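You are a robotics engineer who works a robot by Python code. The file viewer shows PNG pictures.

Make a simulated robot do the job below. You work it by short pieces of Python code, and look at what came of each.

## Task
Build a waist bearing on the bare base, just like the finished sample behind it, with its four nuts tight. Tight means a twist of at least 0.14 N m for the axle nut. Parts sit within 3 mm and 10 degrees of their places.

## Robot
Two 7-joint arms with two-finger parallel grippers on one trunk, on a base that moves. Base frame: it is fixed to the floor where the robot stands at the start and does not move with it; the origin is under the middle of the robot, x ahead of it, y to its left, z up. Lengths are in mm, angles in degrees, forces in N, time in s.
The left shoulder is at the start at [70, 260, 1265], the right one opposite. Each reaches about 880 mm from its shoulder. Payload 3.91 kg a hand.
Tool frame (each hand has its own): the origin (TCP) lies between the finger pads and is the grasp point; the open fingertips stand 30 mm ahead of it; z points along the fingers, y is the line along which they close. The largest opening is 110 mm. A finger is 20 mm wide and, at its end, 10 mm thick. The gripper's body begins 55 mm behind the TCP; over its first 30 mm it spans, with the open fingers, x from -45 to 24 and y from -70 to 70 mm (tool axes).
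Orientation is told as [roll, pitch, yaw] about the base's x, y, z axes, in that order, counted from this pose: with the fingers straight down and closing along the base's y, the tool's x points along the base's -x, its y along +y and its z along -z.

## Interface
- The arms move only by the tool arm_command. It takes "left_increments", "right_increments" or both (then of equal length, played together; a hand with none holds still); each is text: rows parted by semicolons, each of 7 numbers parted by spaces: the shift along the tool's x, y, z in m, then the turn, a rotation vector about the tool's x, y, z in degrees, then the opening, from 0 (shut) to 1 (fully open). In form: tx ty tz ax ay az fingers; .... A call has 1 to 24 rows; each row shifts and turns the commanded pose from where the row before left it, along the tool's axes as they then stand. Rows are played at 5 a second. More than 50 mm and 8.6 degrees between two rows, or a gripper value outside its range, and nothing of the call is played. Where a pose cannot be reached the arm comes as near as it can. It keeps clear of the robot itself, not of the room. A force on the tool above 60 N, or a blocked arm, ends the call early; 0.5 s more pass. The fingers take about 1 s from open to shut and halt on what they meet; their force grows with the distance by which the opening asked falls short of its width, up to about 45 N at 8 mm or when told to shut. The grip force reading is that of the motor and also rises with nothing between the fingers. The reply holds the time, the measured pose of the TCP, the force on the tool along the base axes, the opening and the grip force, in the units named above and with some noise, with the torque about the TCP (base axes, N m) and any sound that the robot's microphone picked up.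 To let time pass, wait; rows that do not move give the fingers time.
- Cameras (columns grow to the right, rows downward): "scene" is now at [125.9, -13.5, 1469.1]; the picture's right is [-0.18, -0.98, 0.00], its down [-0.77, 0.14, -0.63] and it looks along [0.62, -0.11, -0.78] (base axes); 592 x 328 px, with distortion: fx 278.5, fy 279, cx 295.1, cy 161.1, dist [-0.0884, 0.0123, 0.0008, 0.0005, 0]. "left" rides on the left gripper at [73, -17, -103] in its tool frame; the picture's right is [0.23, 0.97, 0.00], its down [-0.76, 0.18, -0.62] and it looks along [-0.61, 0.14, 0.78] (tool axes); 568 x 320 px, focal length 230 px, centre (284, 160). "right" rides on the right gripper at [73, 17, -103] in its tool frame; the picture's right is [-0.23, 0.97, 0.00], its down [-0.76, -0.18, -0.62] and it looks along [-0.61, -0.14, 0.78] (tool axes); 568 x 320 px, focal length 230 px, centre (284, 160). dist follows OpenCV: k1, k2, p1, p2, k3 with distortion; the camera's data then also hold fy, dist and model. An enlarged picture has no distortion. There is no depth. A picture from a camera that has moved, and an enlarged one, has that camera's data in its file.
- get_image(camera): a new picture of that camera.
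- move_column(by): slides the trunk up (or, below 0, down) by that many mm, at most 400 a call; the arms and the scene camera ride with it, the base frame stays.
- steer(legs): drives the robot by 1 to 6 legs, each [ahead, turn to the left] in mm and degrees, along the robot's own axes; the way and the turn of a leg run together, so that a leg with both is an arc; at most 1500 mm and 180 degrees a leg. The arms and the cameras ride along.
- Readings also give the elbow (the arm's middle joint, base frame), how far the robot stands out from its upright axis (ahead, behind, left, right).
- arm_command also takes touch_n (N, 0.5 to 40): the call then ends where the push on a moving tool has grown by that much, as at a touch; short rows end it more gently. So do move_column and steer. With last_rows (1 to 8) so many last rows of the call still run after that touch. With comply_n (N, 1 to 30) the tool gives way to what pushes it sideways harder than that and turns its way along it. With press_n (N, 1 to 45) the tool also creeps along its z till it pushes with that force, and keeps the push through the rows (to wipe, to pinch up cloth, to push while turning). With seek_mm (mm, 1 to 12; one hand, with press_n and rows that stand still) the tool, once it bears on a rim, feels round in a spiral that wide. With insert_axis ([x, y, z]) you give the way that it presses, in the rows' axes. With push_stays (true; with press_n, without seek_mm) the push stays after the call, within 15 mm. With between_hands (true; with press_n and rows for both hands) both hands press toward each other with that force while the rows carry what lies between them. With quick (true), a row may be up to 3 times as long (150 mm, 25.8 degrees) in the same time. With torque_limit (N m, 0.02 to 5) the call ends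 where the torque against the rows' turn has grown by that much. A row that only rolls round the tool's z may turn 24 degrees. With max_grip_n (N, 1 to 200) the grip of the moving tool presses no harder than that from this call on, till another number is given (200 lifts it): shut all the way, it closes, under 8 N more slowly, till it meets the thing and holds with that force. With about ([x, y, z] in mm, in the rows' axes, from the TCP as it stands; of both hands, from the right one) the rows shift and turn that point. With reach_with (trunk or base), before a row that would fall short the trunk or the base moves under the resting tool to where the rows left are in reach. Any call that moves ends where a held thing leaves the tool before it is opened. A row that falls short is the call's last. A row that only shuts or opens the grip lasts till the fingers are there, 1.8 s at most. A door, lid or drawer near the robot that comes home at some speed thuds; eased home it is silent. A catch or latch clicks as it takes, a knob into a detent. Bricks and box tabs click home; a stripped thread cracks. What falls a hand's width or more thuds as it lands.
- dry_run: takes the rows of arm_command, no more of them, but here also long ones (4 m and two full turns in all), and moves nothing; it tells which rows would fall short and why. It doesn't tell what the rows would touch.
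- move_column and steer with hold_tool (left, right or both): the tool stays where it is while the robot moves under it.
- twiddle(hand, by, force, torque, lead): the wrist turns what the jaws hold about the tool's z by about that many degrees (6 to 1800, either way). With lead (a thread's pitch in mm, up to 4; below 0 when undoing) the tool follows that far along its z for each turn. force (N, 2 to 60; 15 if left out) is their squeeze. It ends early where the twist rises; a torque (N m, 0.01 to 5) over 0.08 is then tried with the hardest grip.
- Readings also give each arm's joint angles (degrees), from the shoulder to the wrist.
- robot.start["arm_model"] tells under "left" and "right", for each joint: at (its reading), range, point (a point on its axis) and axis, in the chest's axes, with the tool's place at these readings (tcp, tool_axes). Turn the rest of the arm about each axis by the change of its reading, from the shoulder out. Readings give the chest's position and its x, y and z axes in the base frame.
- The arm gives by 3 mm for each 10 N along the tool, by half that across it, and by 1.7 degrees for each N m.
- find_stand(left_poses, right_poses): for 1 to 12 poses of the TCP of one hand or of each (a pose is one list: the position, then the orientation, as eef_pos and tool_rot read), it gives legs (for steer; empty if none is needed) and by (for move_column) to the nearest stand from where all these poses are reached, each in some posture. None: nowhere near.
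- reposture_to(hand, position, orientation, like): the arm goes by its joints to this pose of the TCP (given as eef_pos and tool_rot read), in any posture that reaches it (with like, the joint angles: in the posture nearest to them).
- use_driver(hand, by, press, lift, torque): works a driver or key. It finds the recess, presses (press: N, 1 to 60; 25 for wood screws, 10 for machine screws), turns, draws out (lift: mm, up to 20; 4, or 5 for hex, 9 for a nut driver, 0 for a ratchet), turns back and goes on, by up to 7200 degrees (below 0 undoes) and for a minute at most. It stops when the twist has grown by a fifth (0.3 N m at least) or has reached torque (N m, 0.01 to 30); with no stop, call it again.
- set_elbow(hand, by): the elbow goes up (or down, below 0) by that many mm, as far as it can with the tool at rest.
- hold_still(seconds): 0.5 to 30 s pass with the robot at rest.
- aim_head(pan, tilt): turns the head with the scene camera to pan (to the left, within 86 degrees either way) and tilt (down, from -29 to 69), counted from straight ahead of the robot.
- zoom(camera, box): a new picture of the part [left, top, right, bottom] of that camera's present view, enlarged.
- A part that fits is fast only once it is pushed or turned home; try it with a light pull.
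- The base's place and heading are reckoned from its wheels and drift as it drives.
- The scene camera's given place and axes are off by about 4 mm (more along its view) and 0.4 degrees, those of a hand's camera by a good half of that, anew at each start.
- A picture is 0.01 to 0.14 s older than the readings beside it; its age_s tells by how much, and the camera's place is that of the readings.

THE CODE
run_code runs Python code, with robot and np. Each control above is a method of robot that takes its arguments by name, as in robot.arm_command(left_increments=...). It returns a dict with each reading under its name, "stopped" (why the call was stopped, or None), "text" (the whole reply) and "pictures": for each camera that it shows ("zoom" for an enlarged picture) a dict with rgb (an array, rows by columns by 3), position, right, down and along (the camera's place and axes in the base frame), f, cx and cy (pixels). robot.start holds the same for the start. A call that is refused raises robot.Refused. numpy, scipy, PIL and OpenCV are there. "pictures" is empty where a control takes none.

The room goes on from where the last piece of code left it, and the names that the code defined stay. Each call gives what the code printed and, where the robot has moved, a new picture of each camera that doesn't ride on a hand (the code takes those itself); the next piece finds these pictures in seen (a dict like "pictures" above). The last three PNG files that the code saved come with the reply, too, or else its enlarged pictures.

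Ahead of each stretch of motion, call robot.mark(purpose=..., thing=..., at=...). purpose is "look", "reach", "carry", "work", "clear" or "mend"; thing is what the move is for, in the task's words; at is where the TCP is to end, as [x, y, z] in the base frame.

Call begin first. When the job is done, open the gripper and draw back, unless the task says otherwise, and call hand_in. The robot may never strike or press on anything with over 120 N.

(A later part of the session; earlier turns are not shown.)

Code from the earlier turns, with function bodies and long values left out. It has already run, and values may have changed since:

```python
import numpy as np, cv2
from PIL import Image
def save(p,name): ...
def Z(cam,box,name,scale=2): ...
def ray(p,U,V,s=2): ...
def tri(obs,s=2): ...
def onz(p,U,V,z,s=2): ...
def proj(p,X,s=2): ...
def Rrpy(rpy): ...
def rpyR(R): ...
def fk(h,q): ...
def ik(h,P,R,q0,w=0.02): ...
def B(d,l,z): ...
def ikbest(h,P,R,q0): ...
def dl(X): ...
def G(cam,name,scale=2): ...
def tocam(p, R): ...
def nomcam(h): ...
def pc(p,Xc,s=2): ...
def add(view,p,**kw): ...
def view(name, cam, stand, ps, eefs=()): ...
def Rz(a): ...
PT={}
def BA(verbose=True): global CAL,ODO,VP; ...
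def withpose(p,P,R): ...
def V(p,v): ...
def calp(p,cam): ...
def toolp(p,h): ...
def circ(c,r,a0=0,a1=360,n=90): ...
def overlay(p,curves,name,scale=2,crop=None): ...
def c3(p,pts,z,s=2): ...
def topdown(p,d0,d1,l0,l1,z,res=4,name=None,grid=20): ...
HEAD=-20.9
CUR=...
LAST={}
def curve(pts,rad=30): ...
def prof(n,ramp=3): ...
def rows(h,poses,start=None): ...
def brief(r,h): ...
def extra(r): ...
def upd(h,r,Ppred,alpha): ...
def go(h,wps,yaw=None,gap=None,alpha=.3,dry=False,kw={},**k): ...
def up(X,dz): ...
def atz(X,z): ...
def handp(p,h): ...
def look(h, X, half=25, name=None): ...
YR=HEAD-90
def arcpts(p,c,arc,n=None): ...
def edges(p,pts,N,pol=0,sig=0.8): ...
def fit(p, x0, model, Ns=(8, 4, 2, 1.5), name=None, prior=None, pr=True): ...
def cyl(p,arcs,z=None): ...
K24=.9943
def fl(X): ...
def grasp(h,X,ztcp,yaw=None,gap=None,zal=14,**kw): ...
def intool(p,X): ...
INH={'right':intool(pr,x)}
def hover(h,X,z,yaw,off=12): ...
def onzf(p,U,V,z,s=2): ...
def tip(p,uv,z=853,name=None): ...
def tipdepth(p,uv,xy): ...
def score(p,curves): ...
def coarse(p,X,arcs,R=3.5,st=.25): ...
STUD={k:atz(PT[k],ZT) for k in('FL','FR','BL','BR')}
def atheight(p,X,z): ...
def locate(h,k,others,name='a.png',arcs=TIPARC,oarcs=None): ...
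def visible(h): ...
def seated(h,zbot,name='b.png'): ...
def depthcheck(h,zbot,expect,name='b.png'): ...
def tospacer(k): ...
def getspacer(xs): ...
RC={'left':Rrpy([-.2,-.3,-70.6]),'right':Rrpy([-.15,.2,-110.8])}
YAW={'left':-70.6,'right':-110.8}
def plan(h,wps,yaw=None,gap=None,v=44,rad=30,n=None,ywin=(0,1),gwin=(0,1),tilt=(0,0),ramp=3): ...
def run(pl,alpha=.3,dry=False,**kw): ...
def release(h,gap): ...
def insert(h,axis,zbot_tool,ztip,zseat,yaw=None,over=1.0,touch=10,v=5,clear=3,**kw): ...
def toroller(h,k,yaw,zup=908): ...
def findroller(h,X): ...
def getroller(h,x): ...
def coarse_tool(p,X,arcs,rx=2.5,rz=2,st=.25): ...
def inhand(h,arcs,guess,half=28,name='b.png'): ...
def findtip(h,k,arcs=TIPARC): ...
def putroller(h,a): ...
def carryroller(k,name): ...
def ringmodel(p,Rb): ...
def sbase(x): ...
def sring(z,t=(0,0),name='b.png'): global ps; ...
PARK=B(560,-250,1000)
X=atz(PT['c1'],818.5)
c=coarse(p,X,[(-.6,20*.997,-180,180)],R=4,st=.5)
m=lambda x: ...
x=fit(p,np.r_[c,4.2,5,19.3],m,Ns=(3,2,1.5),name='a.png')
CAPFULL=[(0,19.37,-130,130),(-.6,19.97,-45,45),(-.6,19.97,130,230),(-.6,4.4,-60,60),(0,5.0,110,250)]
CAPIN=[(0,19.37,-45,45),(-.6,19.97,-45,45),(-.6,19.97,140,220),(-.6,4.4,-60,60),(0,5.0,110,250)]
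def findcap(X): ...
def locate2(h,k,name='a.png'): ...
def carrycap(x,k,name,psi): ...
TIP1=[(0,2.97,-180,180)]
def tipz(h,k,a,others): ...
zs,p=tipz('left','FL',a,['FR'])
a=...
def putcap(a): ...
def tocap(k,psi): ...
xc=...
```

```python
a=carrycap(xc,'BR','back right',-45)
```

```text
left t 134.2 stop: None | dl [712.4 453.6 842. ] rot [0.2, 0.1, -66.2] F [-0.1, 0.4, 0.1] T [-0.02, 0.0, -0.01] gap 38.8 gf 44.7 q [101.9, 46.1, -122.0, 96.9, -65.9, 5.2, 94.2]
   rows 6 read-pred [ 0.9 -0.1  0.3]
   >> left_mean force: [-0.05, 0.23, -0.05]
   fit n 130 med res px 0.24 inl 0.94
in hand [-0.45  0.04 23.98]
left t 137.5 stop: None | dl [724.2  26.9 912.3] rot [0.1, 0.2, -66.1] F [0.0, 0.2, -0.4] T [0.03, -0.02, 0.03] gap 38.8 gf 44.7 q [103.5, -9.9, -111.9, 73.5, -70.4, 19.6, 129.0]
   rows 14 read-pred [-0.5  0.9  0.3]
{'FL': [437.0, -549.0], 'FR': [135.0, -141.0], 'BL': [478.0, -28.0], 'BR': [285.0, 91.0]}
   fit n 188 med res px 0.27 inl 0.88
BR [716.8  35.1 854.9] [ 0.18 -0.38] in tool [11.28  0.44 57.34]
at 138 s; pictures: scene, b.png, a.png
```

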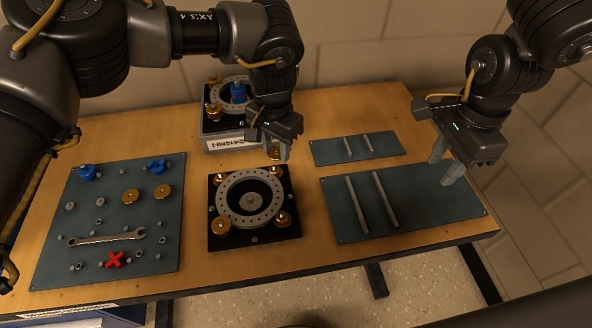

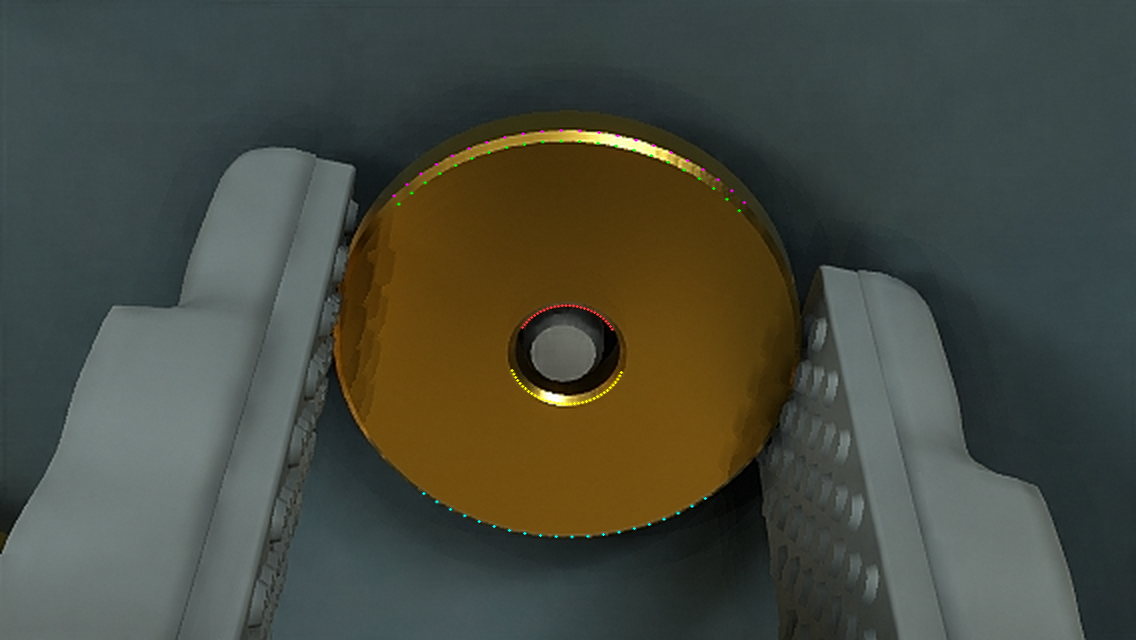

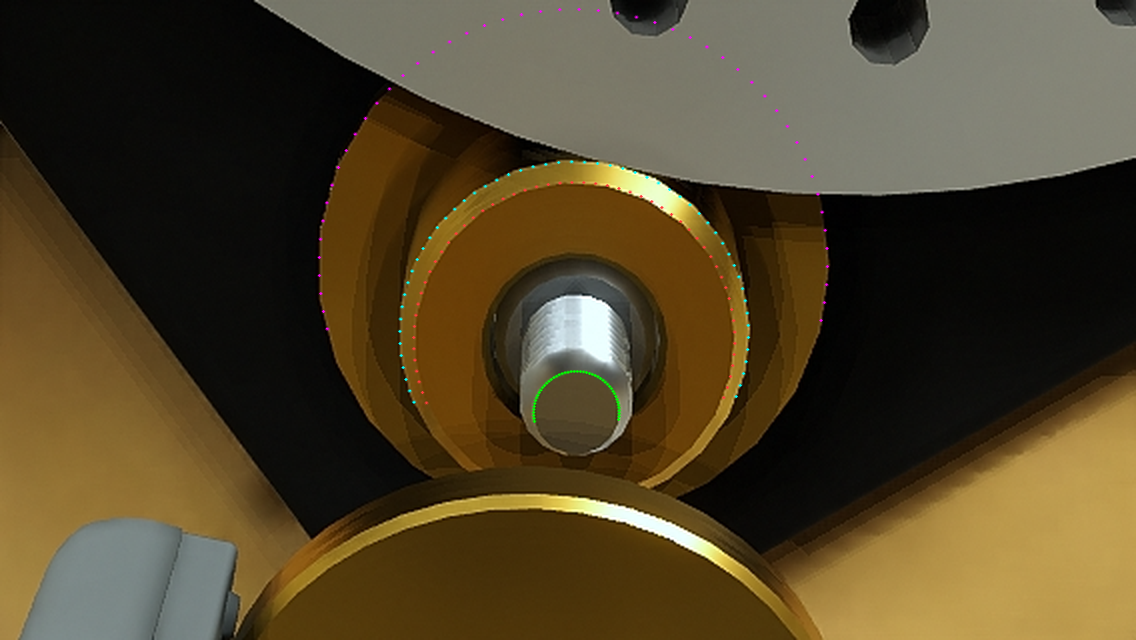

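```python
inhand('left',CAPIN,(-.45,0,24),name='c.png')
if putcap(a): xc=tocap('c3',-135)
```

```text
fit n 129 med res px 0.26 inl 0.94
in hand [-0.49  0.04 24.05]
left t 140.5 stop: None | dl [716.8  34.9 869.3] rot [0.1, 0.2, -66.1] F [-0.3, 1.1, 4.1] T [0.04, 0.01, -0.01] gap 38.8 gf 45.3 q [99.6, -9.0, -114.2, 75.8, -67.3, 15.4, 130.5]
   rows 14 read-pred [ 0.1 -0.5 -0.5]
   >> left_mean force: [-0.19, 0.54, 3.79]
tip in tool [-0.53 -0.18 17.45] part bottom below tip 11.59 expected 13.5
left t 141.7 stop: None | dl [717.   34.6 869.2] rot [0.1, 0.2, -66.1] F [-0.4, 0.5, 0.4] T [-0.01, 0.02, -0.02] gap 52.8 gf 0.1 q [99.6, -9.0, -114.2, 75.7, -67.4, 15.5, 130.5]
   rows 1 read-pred [ 0.2 -0.7 -0.5]
   >> left_mean force: [-0.38, 0.07, 0.26]
left t 144.7 stop: None | dl [711.7 378.8 875.1] rot [-0.2, 0.2, -156.0] F [0.7, 0.0, -0.1] T [-0.02, -0.03, -0.02] gap 53.7 gf 0.0 q [108.3, 36.6, -126.9, 102.8, -62.0, 8.6, 18.3]
   rows 13 read-pred [-0.5  1.2  0.1]
   fit n 166 med res px 0.29 inl 0.83
cap [711.6 377.5 817.6]
at 145 s; pictures: scene, c.png, b.png, a.png
```

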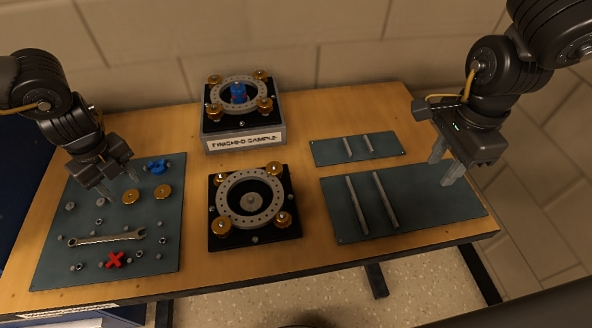

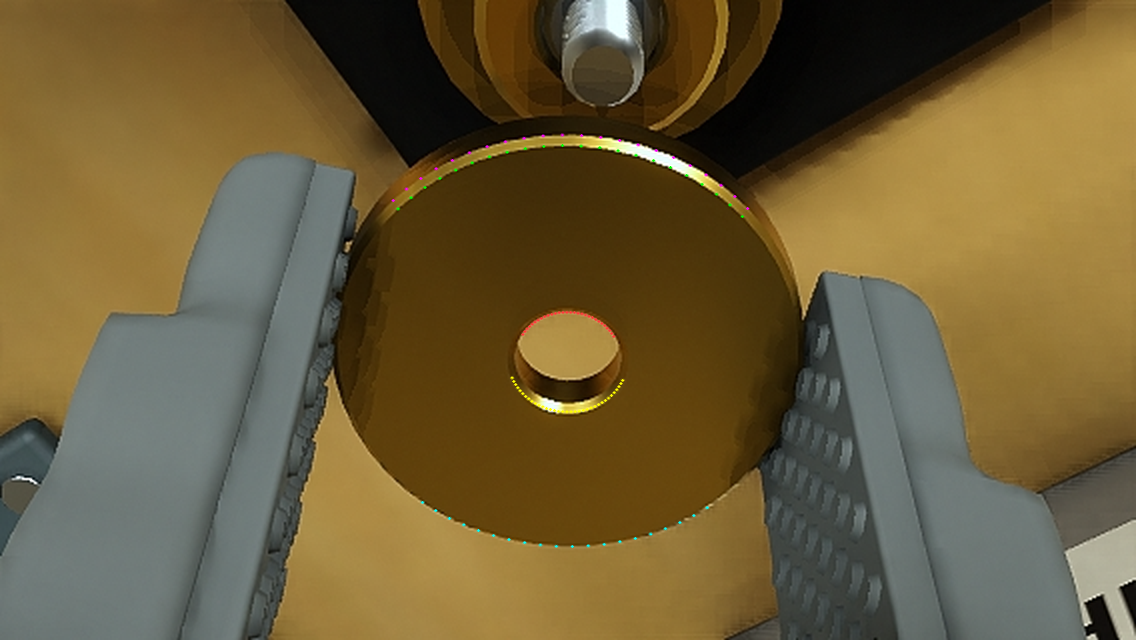

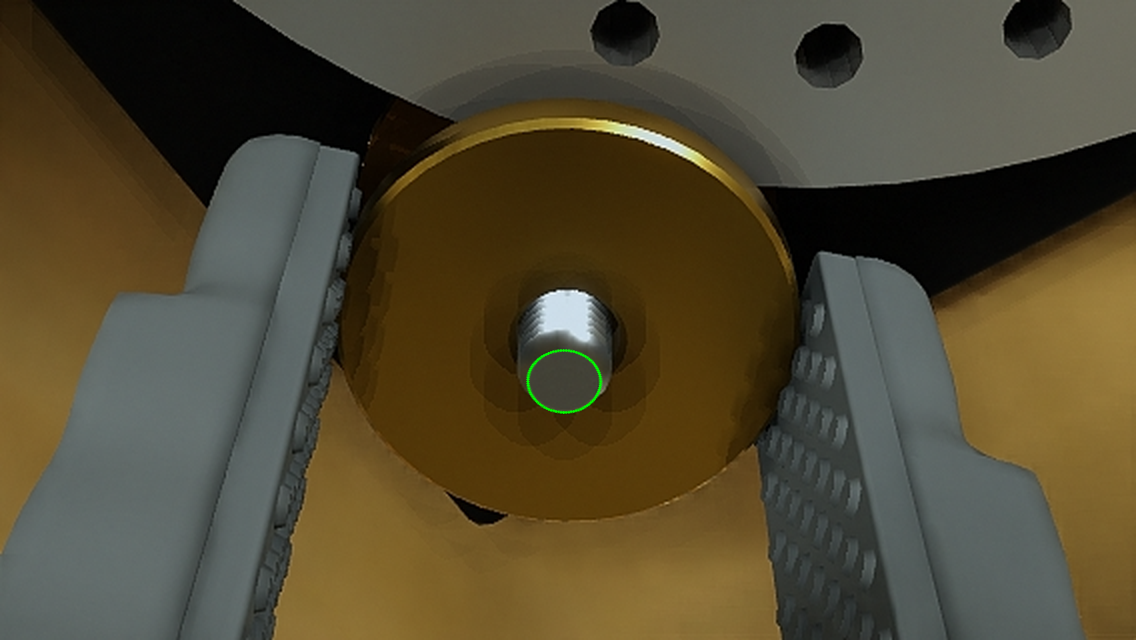

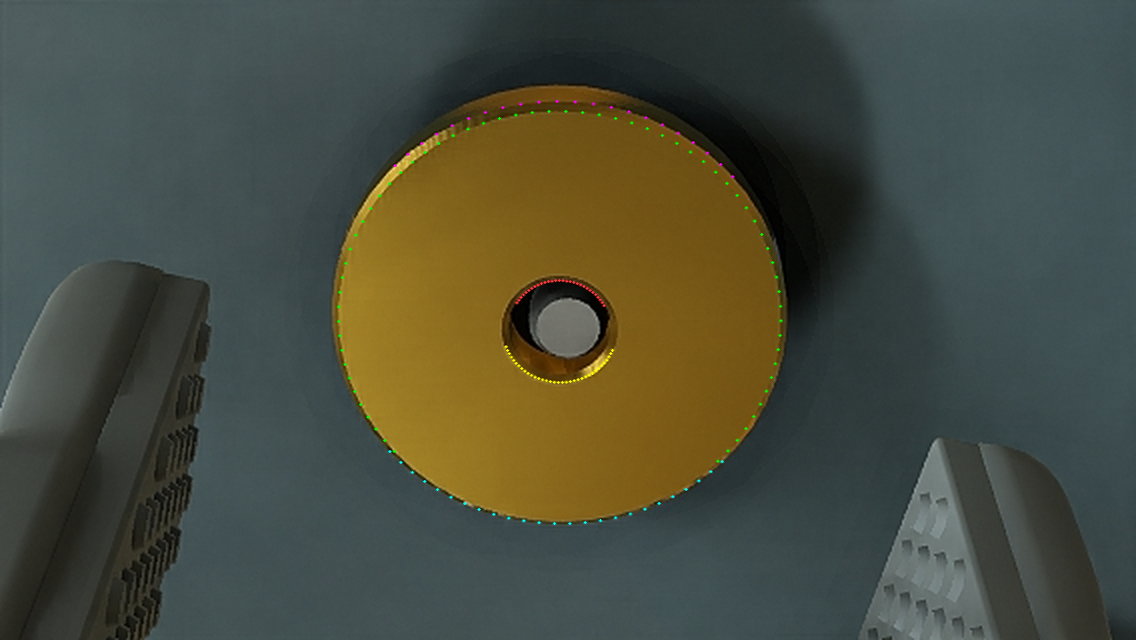

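```python
def scap(k,name):
    X=up(STUD[k],-9); u,v=proj(calp(dict(position=seen['scene']['position'],right=seen['scene']['right'],down=seen['scene']['down'],along=seen['scene']['along'],f=278.5,cx=295.1,cy=161.1),'scene'),X,1)
    p=calp(Z('scene',[u-30,v-17,u+30,v+17],name),'scene'); return p
pa=scap('FL','a.png'); pb=scap('BR','b.png')
for p,k,nm in((pa,'FL','a.png'),(pb,'BR','b.png')):
    arcs=[(-.6,19.97,-180,180),(-4.4,19.97,-50,50)]
    c=coarse(p,up(STUD[k],-8.5),arcs,R=3,st=.3); x=fit(p,c[:2],cyl(p,arcs,844.8),Ns=(3,2)); 
    c=coarse(p,STUD[k],[(-1,3.9,100,260)],R=2,st=.2); t=fit(p,c[:2],cyl(p,[(-1,3.9,100,260)],853.3),Ns=(3,2))
    overlay(p,cyl(p,arcs,844.8)(x)+cyl(p,[(-1,3.9,100,260)],853.3)(t),nm); print(k,dl(np.r_[x,844.8]),dl(np.r_[t,853.3]))
```

```text
a.png 9.28 times; it has an f, cx and cy of its own {'position': [315.1, -65.1, 1368.1], 'right': [-0.5151, -0.8571, 0.0], 'down': [-0.6664, 0.4005, -0.6289], 'along': [0.5391, -0.3239, -0.7775], 'f': 2585.7, 'cx': 999.5, 'cy': -439.4, 'age_s': 0.106}
b.png 9.64 times; it has an f, cx and cy of its own {'position': [315.1, -65.1, 1368.1], 'right': [-0.5151, -0.8571, 0.0], 'down': [-0.6664, 0.4005, -0.6289], 'along': [0.5391, -0.3239, -0.7775], 'f': 2685.2, 'cx': 498.3, 'cy': 96.3, 'age_s': 0.106}
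   fit n 115 med res px 0.17 inl 0.96
   fit n 40 med res px 0.3 inl 0.75
FL [590.8 160.1 844.8] [590.5 159.3 853.3]
   fit n 115 med res px 0.23 inl 0.9
   fit n 40 med res px 0.43 inl 0.8
BR [717.9  34.5 844.8] [716.2  34.8 853.3]
at 145 s; pictures: a.png, b.png
```

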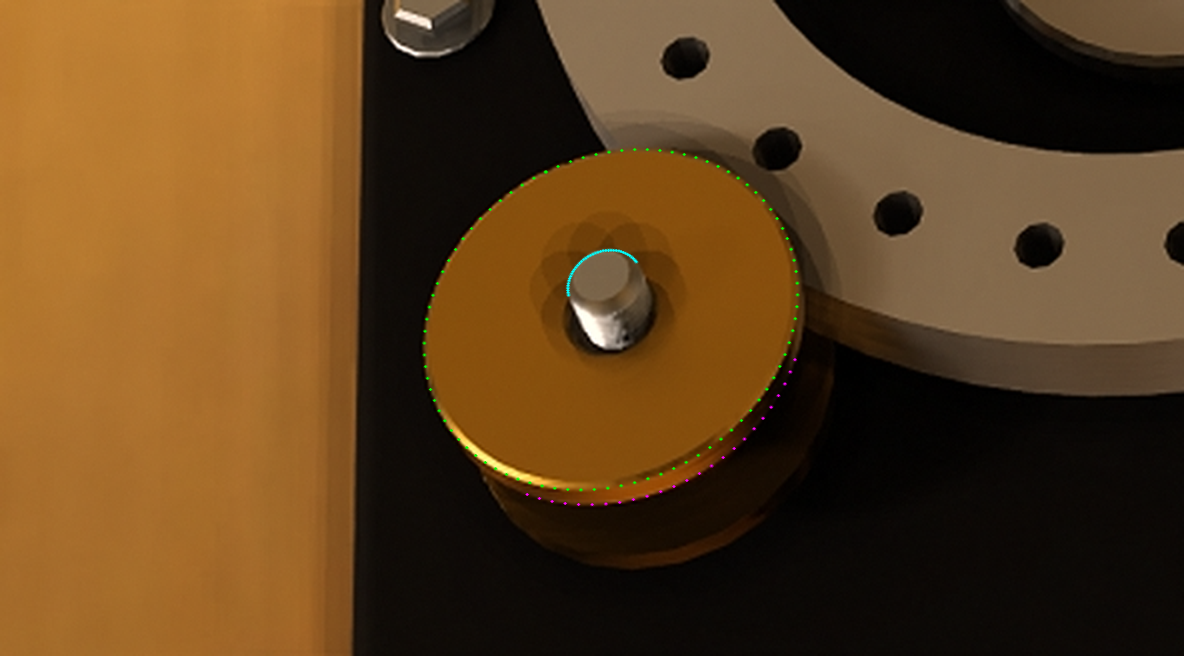

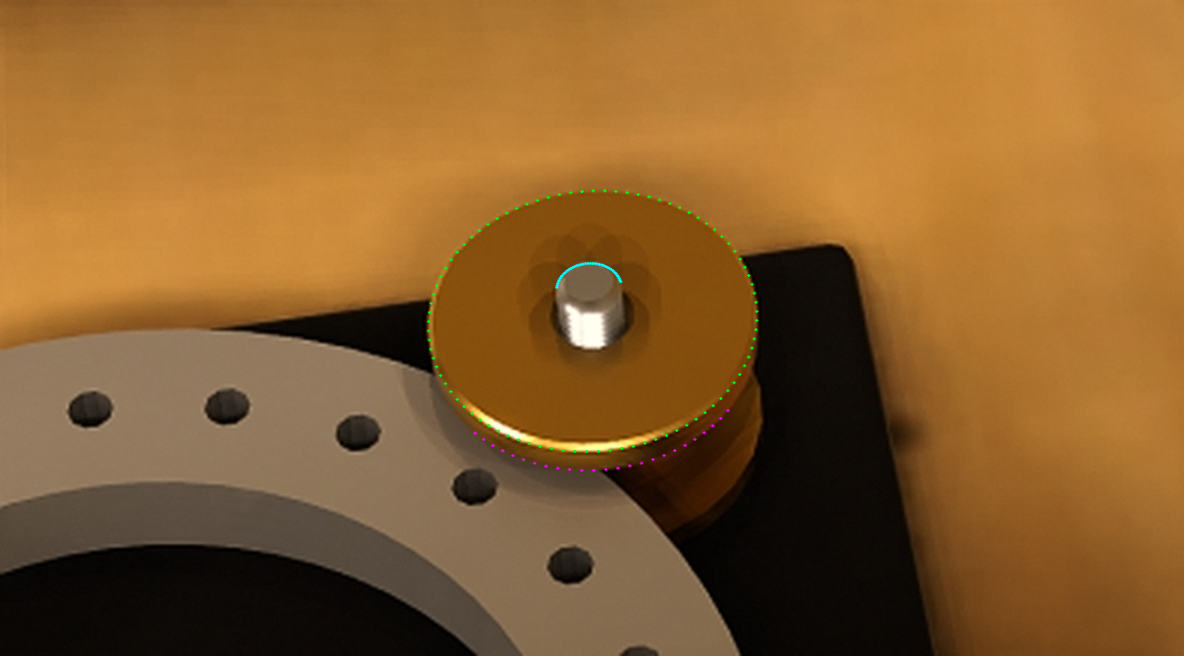

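```python
xc=atheight(handp(dict(f=229.6,cx=284.,cy=160.),'left'),xc,818.5)
a=carrycap(xc,'BL','back left',-135)
```

```text
left t 146.6 stop: None | dl [712.9 377.5 839.3] rot [-0.1, 0.2, -155.9] F [-0.3, 0.7, -0.4] T [-0.03, -0.01, 0.0] gap 38.8 gf 44.7 q [103.6, 36.0, -127.3, 100.5, -59.6, 5.5, 17.3]
   rows 6 read-pred [ 0.9 -0.6 -1.2]
   >> left_mean force: [-0.2, -0.02, 0.17]
   fit n 117 med res px 0.38 inl 0.81
in hand [-1.61  0.04 21.39]
left t 148.8 stop: None | dl [709.7 151.1 911.3] rot [-0.2, 0.3, -155.9] F [0.2, 0.3, -0.7] T [0.03, -0.03, -0.01] gap 38.8 gf 45.1 q [107.0, 8.7, -115.1, 96.7, -66.2, 14.0, 42.1]
   rows 9 read-pred [ 2.  -1.2 -0.7]
{'FL': [167.0, 161.0], 'FR': [251.0, 231.0], 'BL': [284.0, 91.0], 'BR': [349.0, 193.0]}
   fit n 206 med res px 0.23 inl 0.84
BL [714.7 158.7 854.2] [ 0.18 -0.01] in tool [ 9.29 -0.65 57.51]
at 149 s; pictures: scene, b.png, a.png
```

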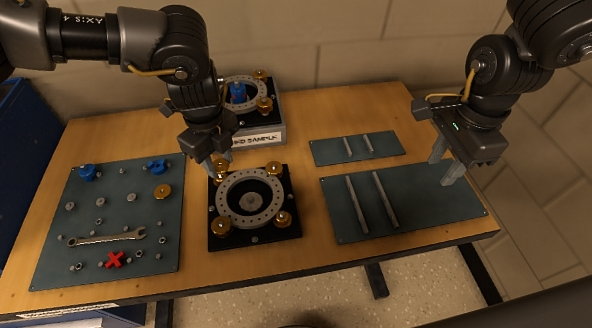

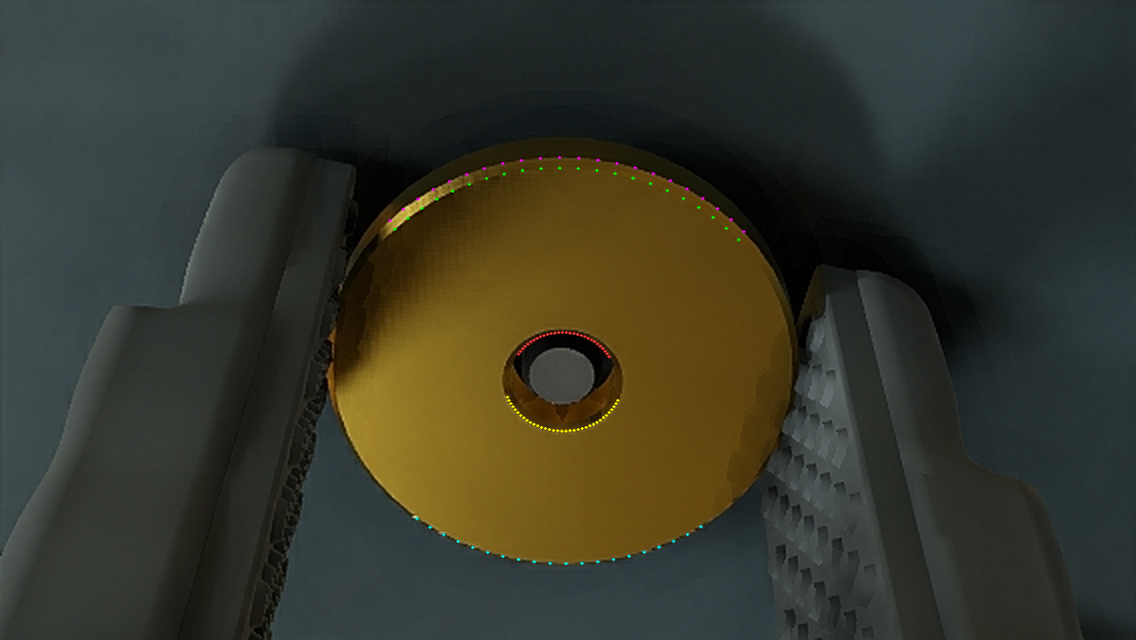

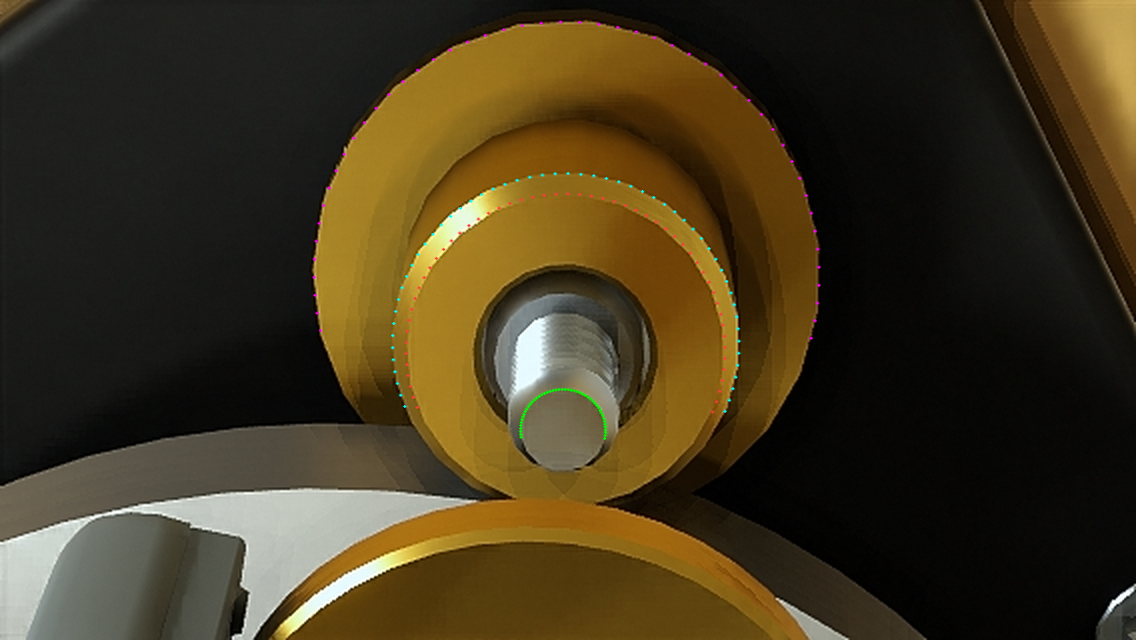

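```python
inhand('left',CAPIN,(-1.6,0,21.5),name='c.png')
if putcap(a): xc=tocap('c4',-135)
```

```text
fit n 120 med res px 0.24 inl 0.89
in hand [-1.720e+00 -1.000e-02  2.154e+01]
left t 151.7 stop: stopped in row 12 (left hand): the force on the tool changed by as much as was asked; the commanded pose now lies on the row's line, as far along as the tool got | dl [717.1 160.3 878.3] rot [-0.1, 0.5, -155.9] F [0.7, 2.6, -0.4] T [0.06, -0.04, 0.01] gap 38.8 gf 44.8 q [103.3, 9.0, -116.9, 94.3, -64.7, 11.1, 39.6]
   rows 15 read-pred [ 1.3  0.1 11.7]
   >> stopped in row 12 (left hand): the force on the tool changed by as much as was asked; the commanded pose now lies on the row's line, as far along as the tool got
tip in tool [-1.81 -0.53 18.56] part bottom below tip 7.98 expected 13.5
at 152 s; pictures: scene, c.png, b.png
```

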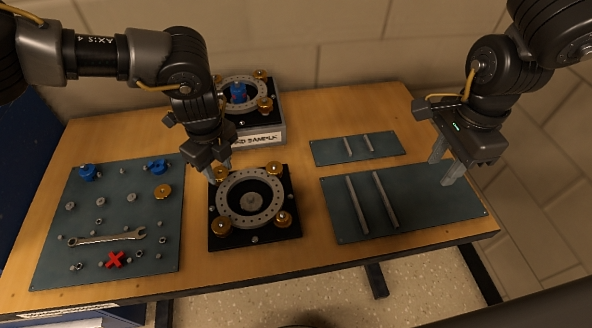

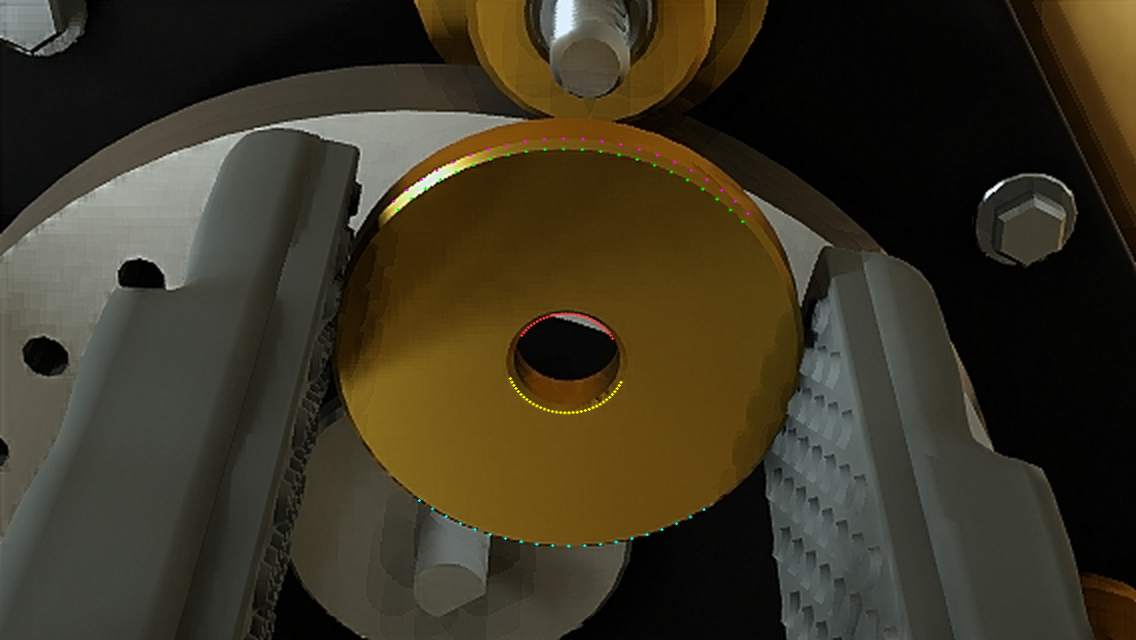

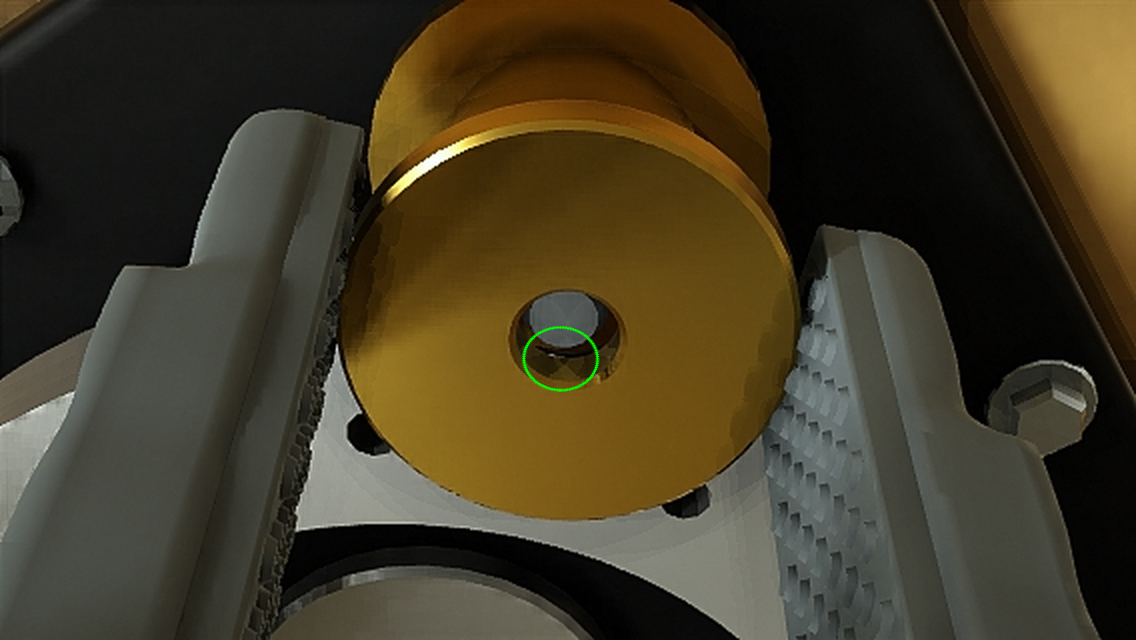

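```python
inhand('left',CAPIN,INH['left'],name='c.png')
P,R=CUR['left']; X=P+R@np.array([-1.7,0,25.5]); p=look('left',up(X,-10),30)
A0=[(0,2.97,60,300)]; A1=[(-27.5,20*K24,-100,100)]
u=proj(p,X); print(u)
m=lambda x:cyl(p,A0)(x[:3])+cyl(p,A1)(x[:3]+[x[3],x[4],0])
c=coarse(p,X,A0+A1,R=2.5)
x=fit(p,np.r_[c,0,0],m,Ns=(2.5,1.5,1.2),name='a.png',prior=lambda x:(x[3:]-[.18,0])/.1); print(np.round(intool(p,x),2),x[3:])
print(R.T@np.array(LAST['r']['left_force']))
```

```text
fit n 129 med res px 0.22 inl 0.95
in hand [-1.7   0.03 21.47]
[566.4698001  374.96915724]
   fit n 111 med res px 0.11 inl 0.99
[-0.76 -0.57 23.48] [ 0.18494117 -0.06506224]
[ 1.69708775 -2.08681035  0.4184683 ]
at 152 s; pictures: c.png, a.png
```

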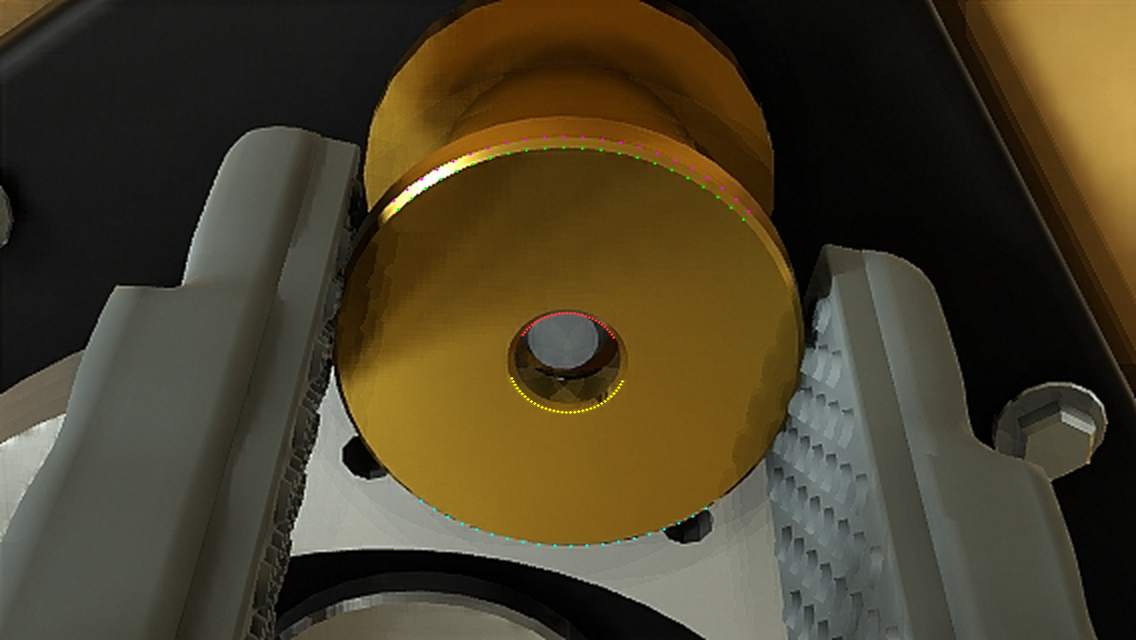

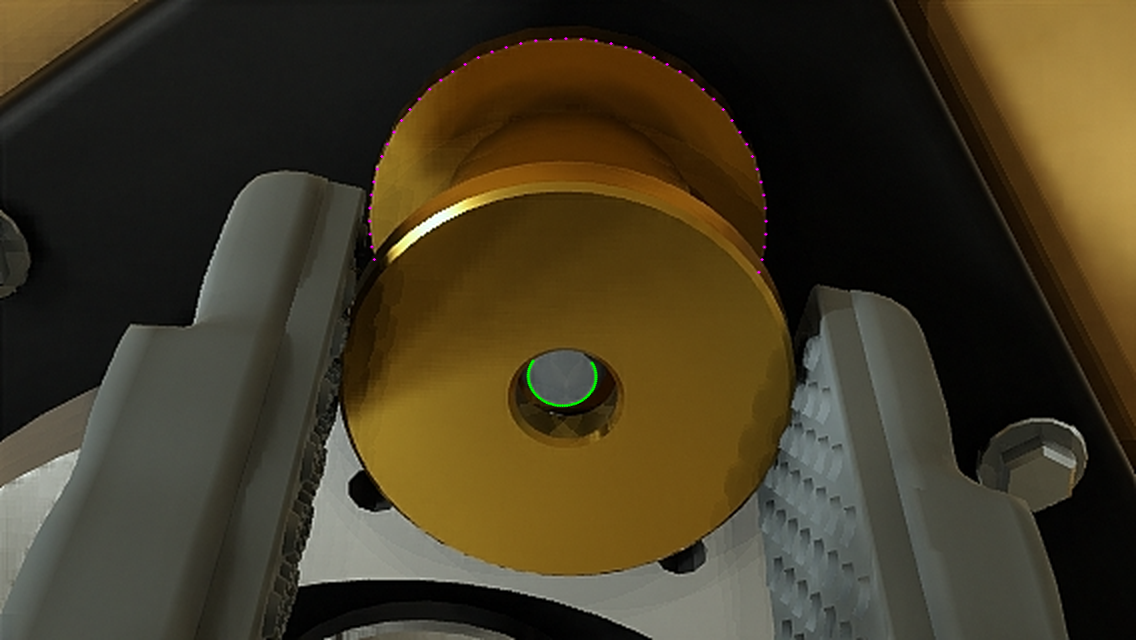

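```python
P,R=CUR['left']; d=R@np.array([1.0,-.8,0]); d[2]=0
robot.mark(purpose='carry',thing='cap onto the back left axle',at=fl(P+d+[0,0,-11]))
ps_=[(P+d+[0,0,-z],RC['left'],0.) for z in (0.5,3,6,9,11,11,11)]
r=run({'left':(ps_,YAW['left'])},alpha=.2,touch_n=10)
dep=depthcheck('left',INH['left'][2]+5,13.5)
if dep>11.8:
    robot.mark(purpose='clear',thing='cap',at=fl(atz(CUR['left'][0],905))); release('left',52); xc=tocap('c4',-135)
```

```text
left t 153.3 stop: None | dl [717.1 159.6 867.2] rot [-0.1, 0.2, -155.9] F [-1.0, 0.1, -1.2] T [0.0, 0.02, 0.01] gap 38.8 gf 44.5 q [102.1, 8.9, -117.3, 93.9, -64.2, 10.2, 39.3]
   rows 7 read-pred [-0.8 -1.8 -0.1]
   >> left_mean force: [-0.11, 0.59, -0.33]
tip in tool [-1.78 -0.41 14.84] part bottom below tip 11.63 expected 13.5
at 153 s; pictures: scene, b.png
```

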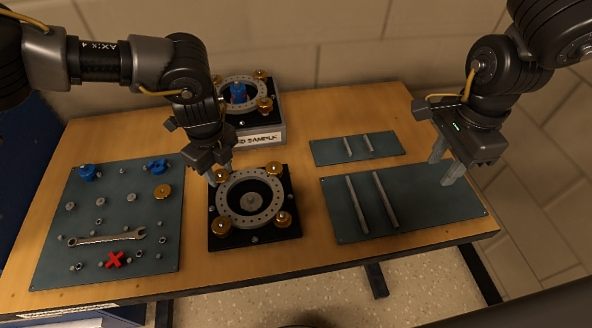

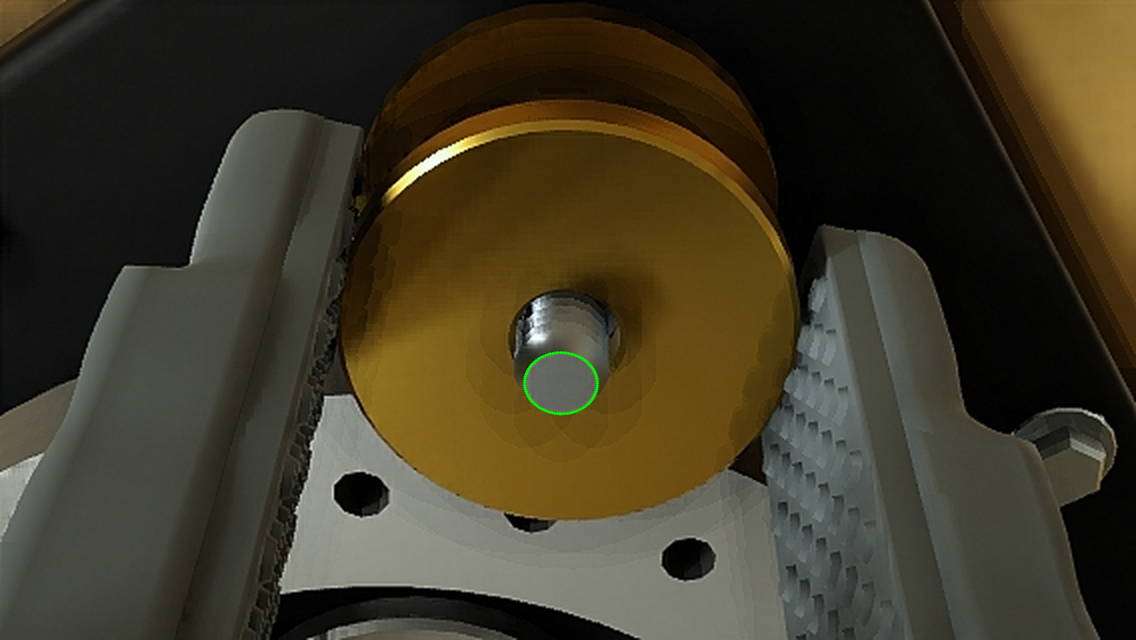

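```python
P=up(CUR['left'][0],-1.2)
robot.mark(purpose='clear',thing='cap',at=fl(atz(P,905)))
run({'left':([(P,RC['left'],0.),(P,RC['left'],52.)],YAW['left'])},alpha=.1)
xc=tocap('c4',-135)
sn=calp(Z('scene',[62,210,180,280],'b.png'),'scene')
```

```text
left t 154.0 stop: None | dl [717.4 159.1 866.8] rot [-0.1, 0.2, -155.9] F [0.3, -0.2, 0.1] T [-0.03, 0.0, -0.02] gap 51.7 gf 0.1 q [102.0, 8.9, -117.4, 93.7, -64.1, 10.1, 39.2]
   rows 2 read-pred [-0.5 -2.   0.7]
left t 156.3 stop: None | dl [712.  299.6 875.4] rot [0.2, 0.3, -156.0] F [-0.9, 0.0, 0.2] T [-0.02, -0.05, 0.01] gap 53.9 gf 0.1 q [105.3, 28.3, -120.8, 103.3, -64.3, 7.6, 27.9]
   rows 8 read-pred [-1.7 -2.1  0.4]
   fit n 165 med res px 0.32 inl 0.85
cap [713.  302.4 818.9]
b.png 4.16 times; it has an f, cx and cy of its own {'position': [315.1, -65.1, 1365.9], 'right': [-0.515, -0.8572, 0.0], 'down': [-0.6664, 0.4004, -0.6289], 'along': [0.5391, -0.3239, -0.7775], 'f': 1158.0, 'cx': 1066.0, 'cy': -206.6, 'age_s': 0.103}
at 156 s; pictures: scene, a.png, b.png
```

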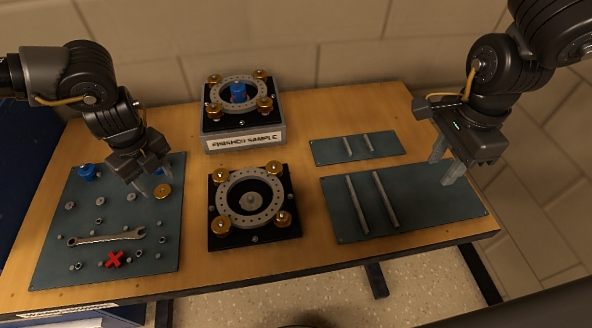

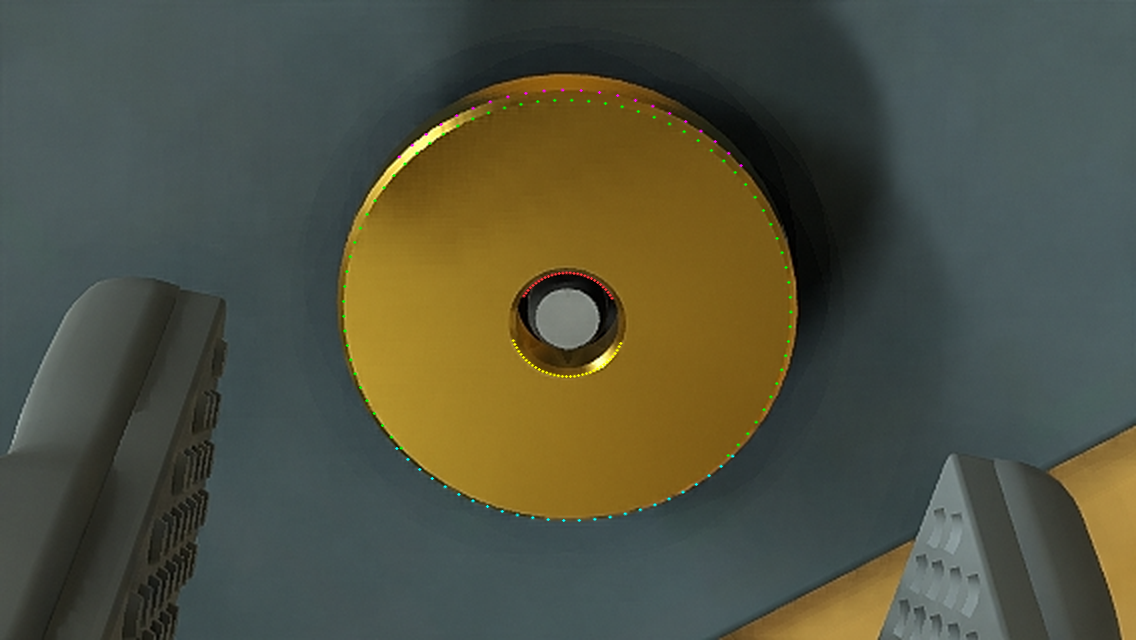

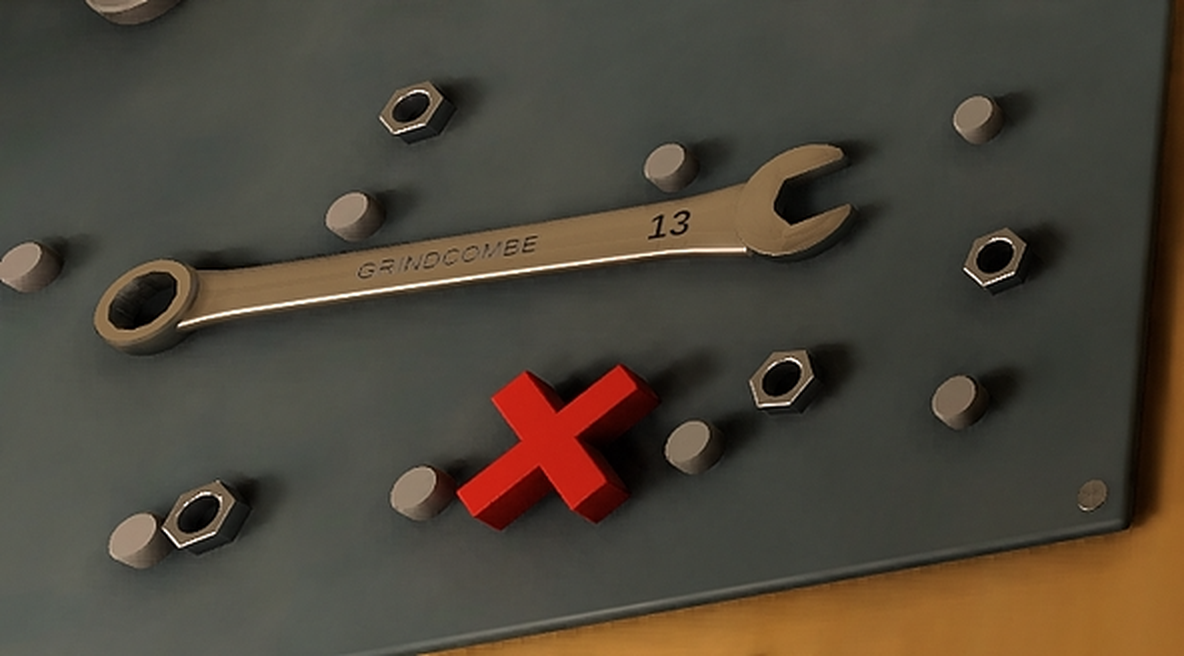

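```python
a=carrycap(xc,'FR','front right',-135)
def hexpts(c,ang,af=13,frac=.75,n=6,sides=range(6)):
    out=[]
    for i in sides:
        t=np.radians(ang+60*i); nn=np.array([np.cos(t),np.sin(t),0]); tt=np.array([-np.sin(t),np.cos(t),0])
        out.append(np.array(c)+nn*af/2+np.linspace(-1,1,n)[:,None]*tt*af*.2887*frac)
    return out
NUT={}; curves=[]
for k,uv in (('n1',(199,513)),('n2',(411,106)),('n3',(781,377)),('n4',(995,257))):
    c=onzf(sn,*uv,812); best=max((score(sn,hexpts(c,an,12.6)),an) for an in np.arange(0,60,2))
    x=fit(sn,np.r_[c[:2],best[1]],lambda x:hexpts(np.r_[x[:2],812],x[2],12.6)+[circ(np.r_[x[:2],812],3.9,n=24)],Ns=(2,1.5),pr=False)
    NUT[k]=(np.r_[x[:2],812],x[2]); curves+=hexpts(NUT[k][0],x[2],12.6); print(k,dl(NUT[k][0]),'flat normal rel bench',round((x[2]+21.1)%60,1))
overlay(sn,curves,'c.png');
```

```text
left t 158.5 stop: None | dl [713.4 301.3 841.7] rot [0.1, 0.3, -156.0] F [0.7, -0.6, 0.3] T [0.0, -0.04, -0.02] gap 38.9 gf 44.7 q [101.3, 27.5, -122.8, 101.2, -61.3, 4.5, 26.8]
   rows 6 read-pred [-0.  -1.1  0.8]
   >> left_mean force: [-0.04, 0.2, 0.36]
   fit n 126 med res px 0.34 inl 0.87
in hand [ 0.61  0.07 23.28]
left t 161.2 stop: None | dl [580.5  26.8 909.9] rot [-0.1, 0.2, -156.0] F [0.4, -1.2, -0.4] T [0.02, 0.04, -0.03] gap 38.3 gf 44.2 q [106.6, -8.3, -106.4, 107.7, -67.5, 10.1, 70.4]
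   rows 11 read-pred [-2.   1.8 -2.1]
{'FL': [136.0, -146.0], 'FR': [287.0, 90.0], 'BL': [444.0, -563.0], 'BR': [482.0, -28.0]}
   fit n 188 med res px 0.28 inl 0.86
FR [591.9  34.2 854.7] [ 0.22 -0.13] in tool [12.56  1.68 56.29]
n1 [559.  462.9 812. ] flat normal rel bench 20.6
n2 [658.3 443.7 812. ] flat normal rel bench 12.5
n3 [569.1 337.5 812. ] flat normal rel bench 1.2
n4 [591.3 291.4 812. ] flat normal rel bench 15.5
at 161 s; pictures: scene, b.png, a.png, c.png
```

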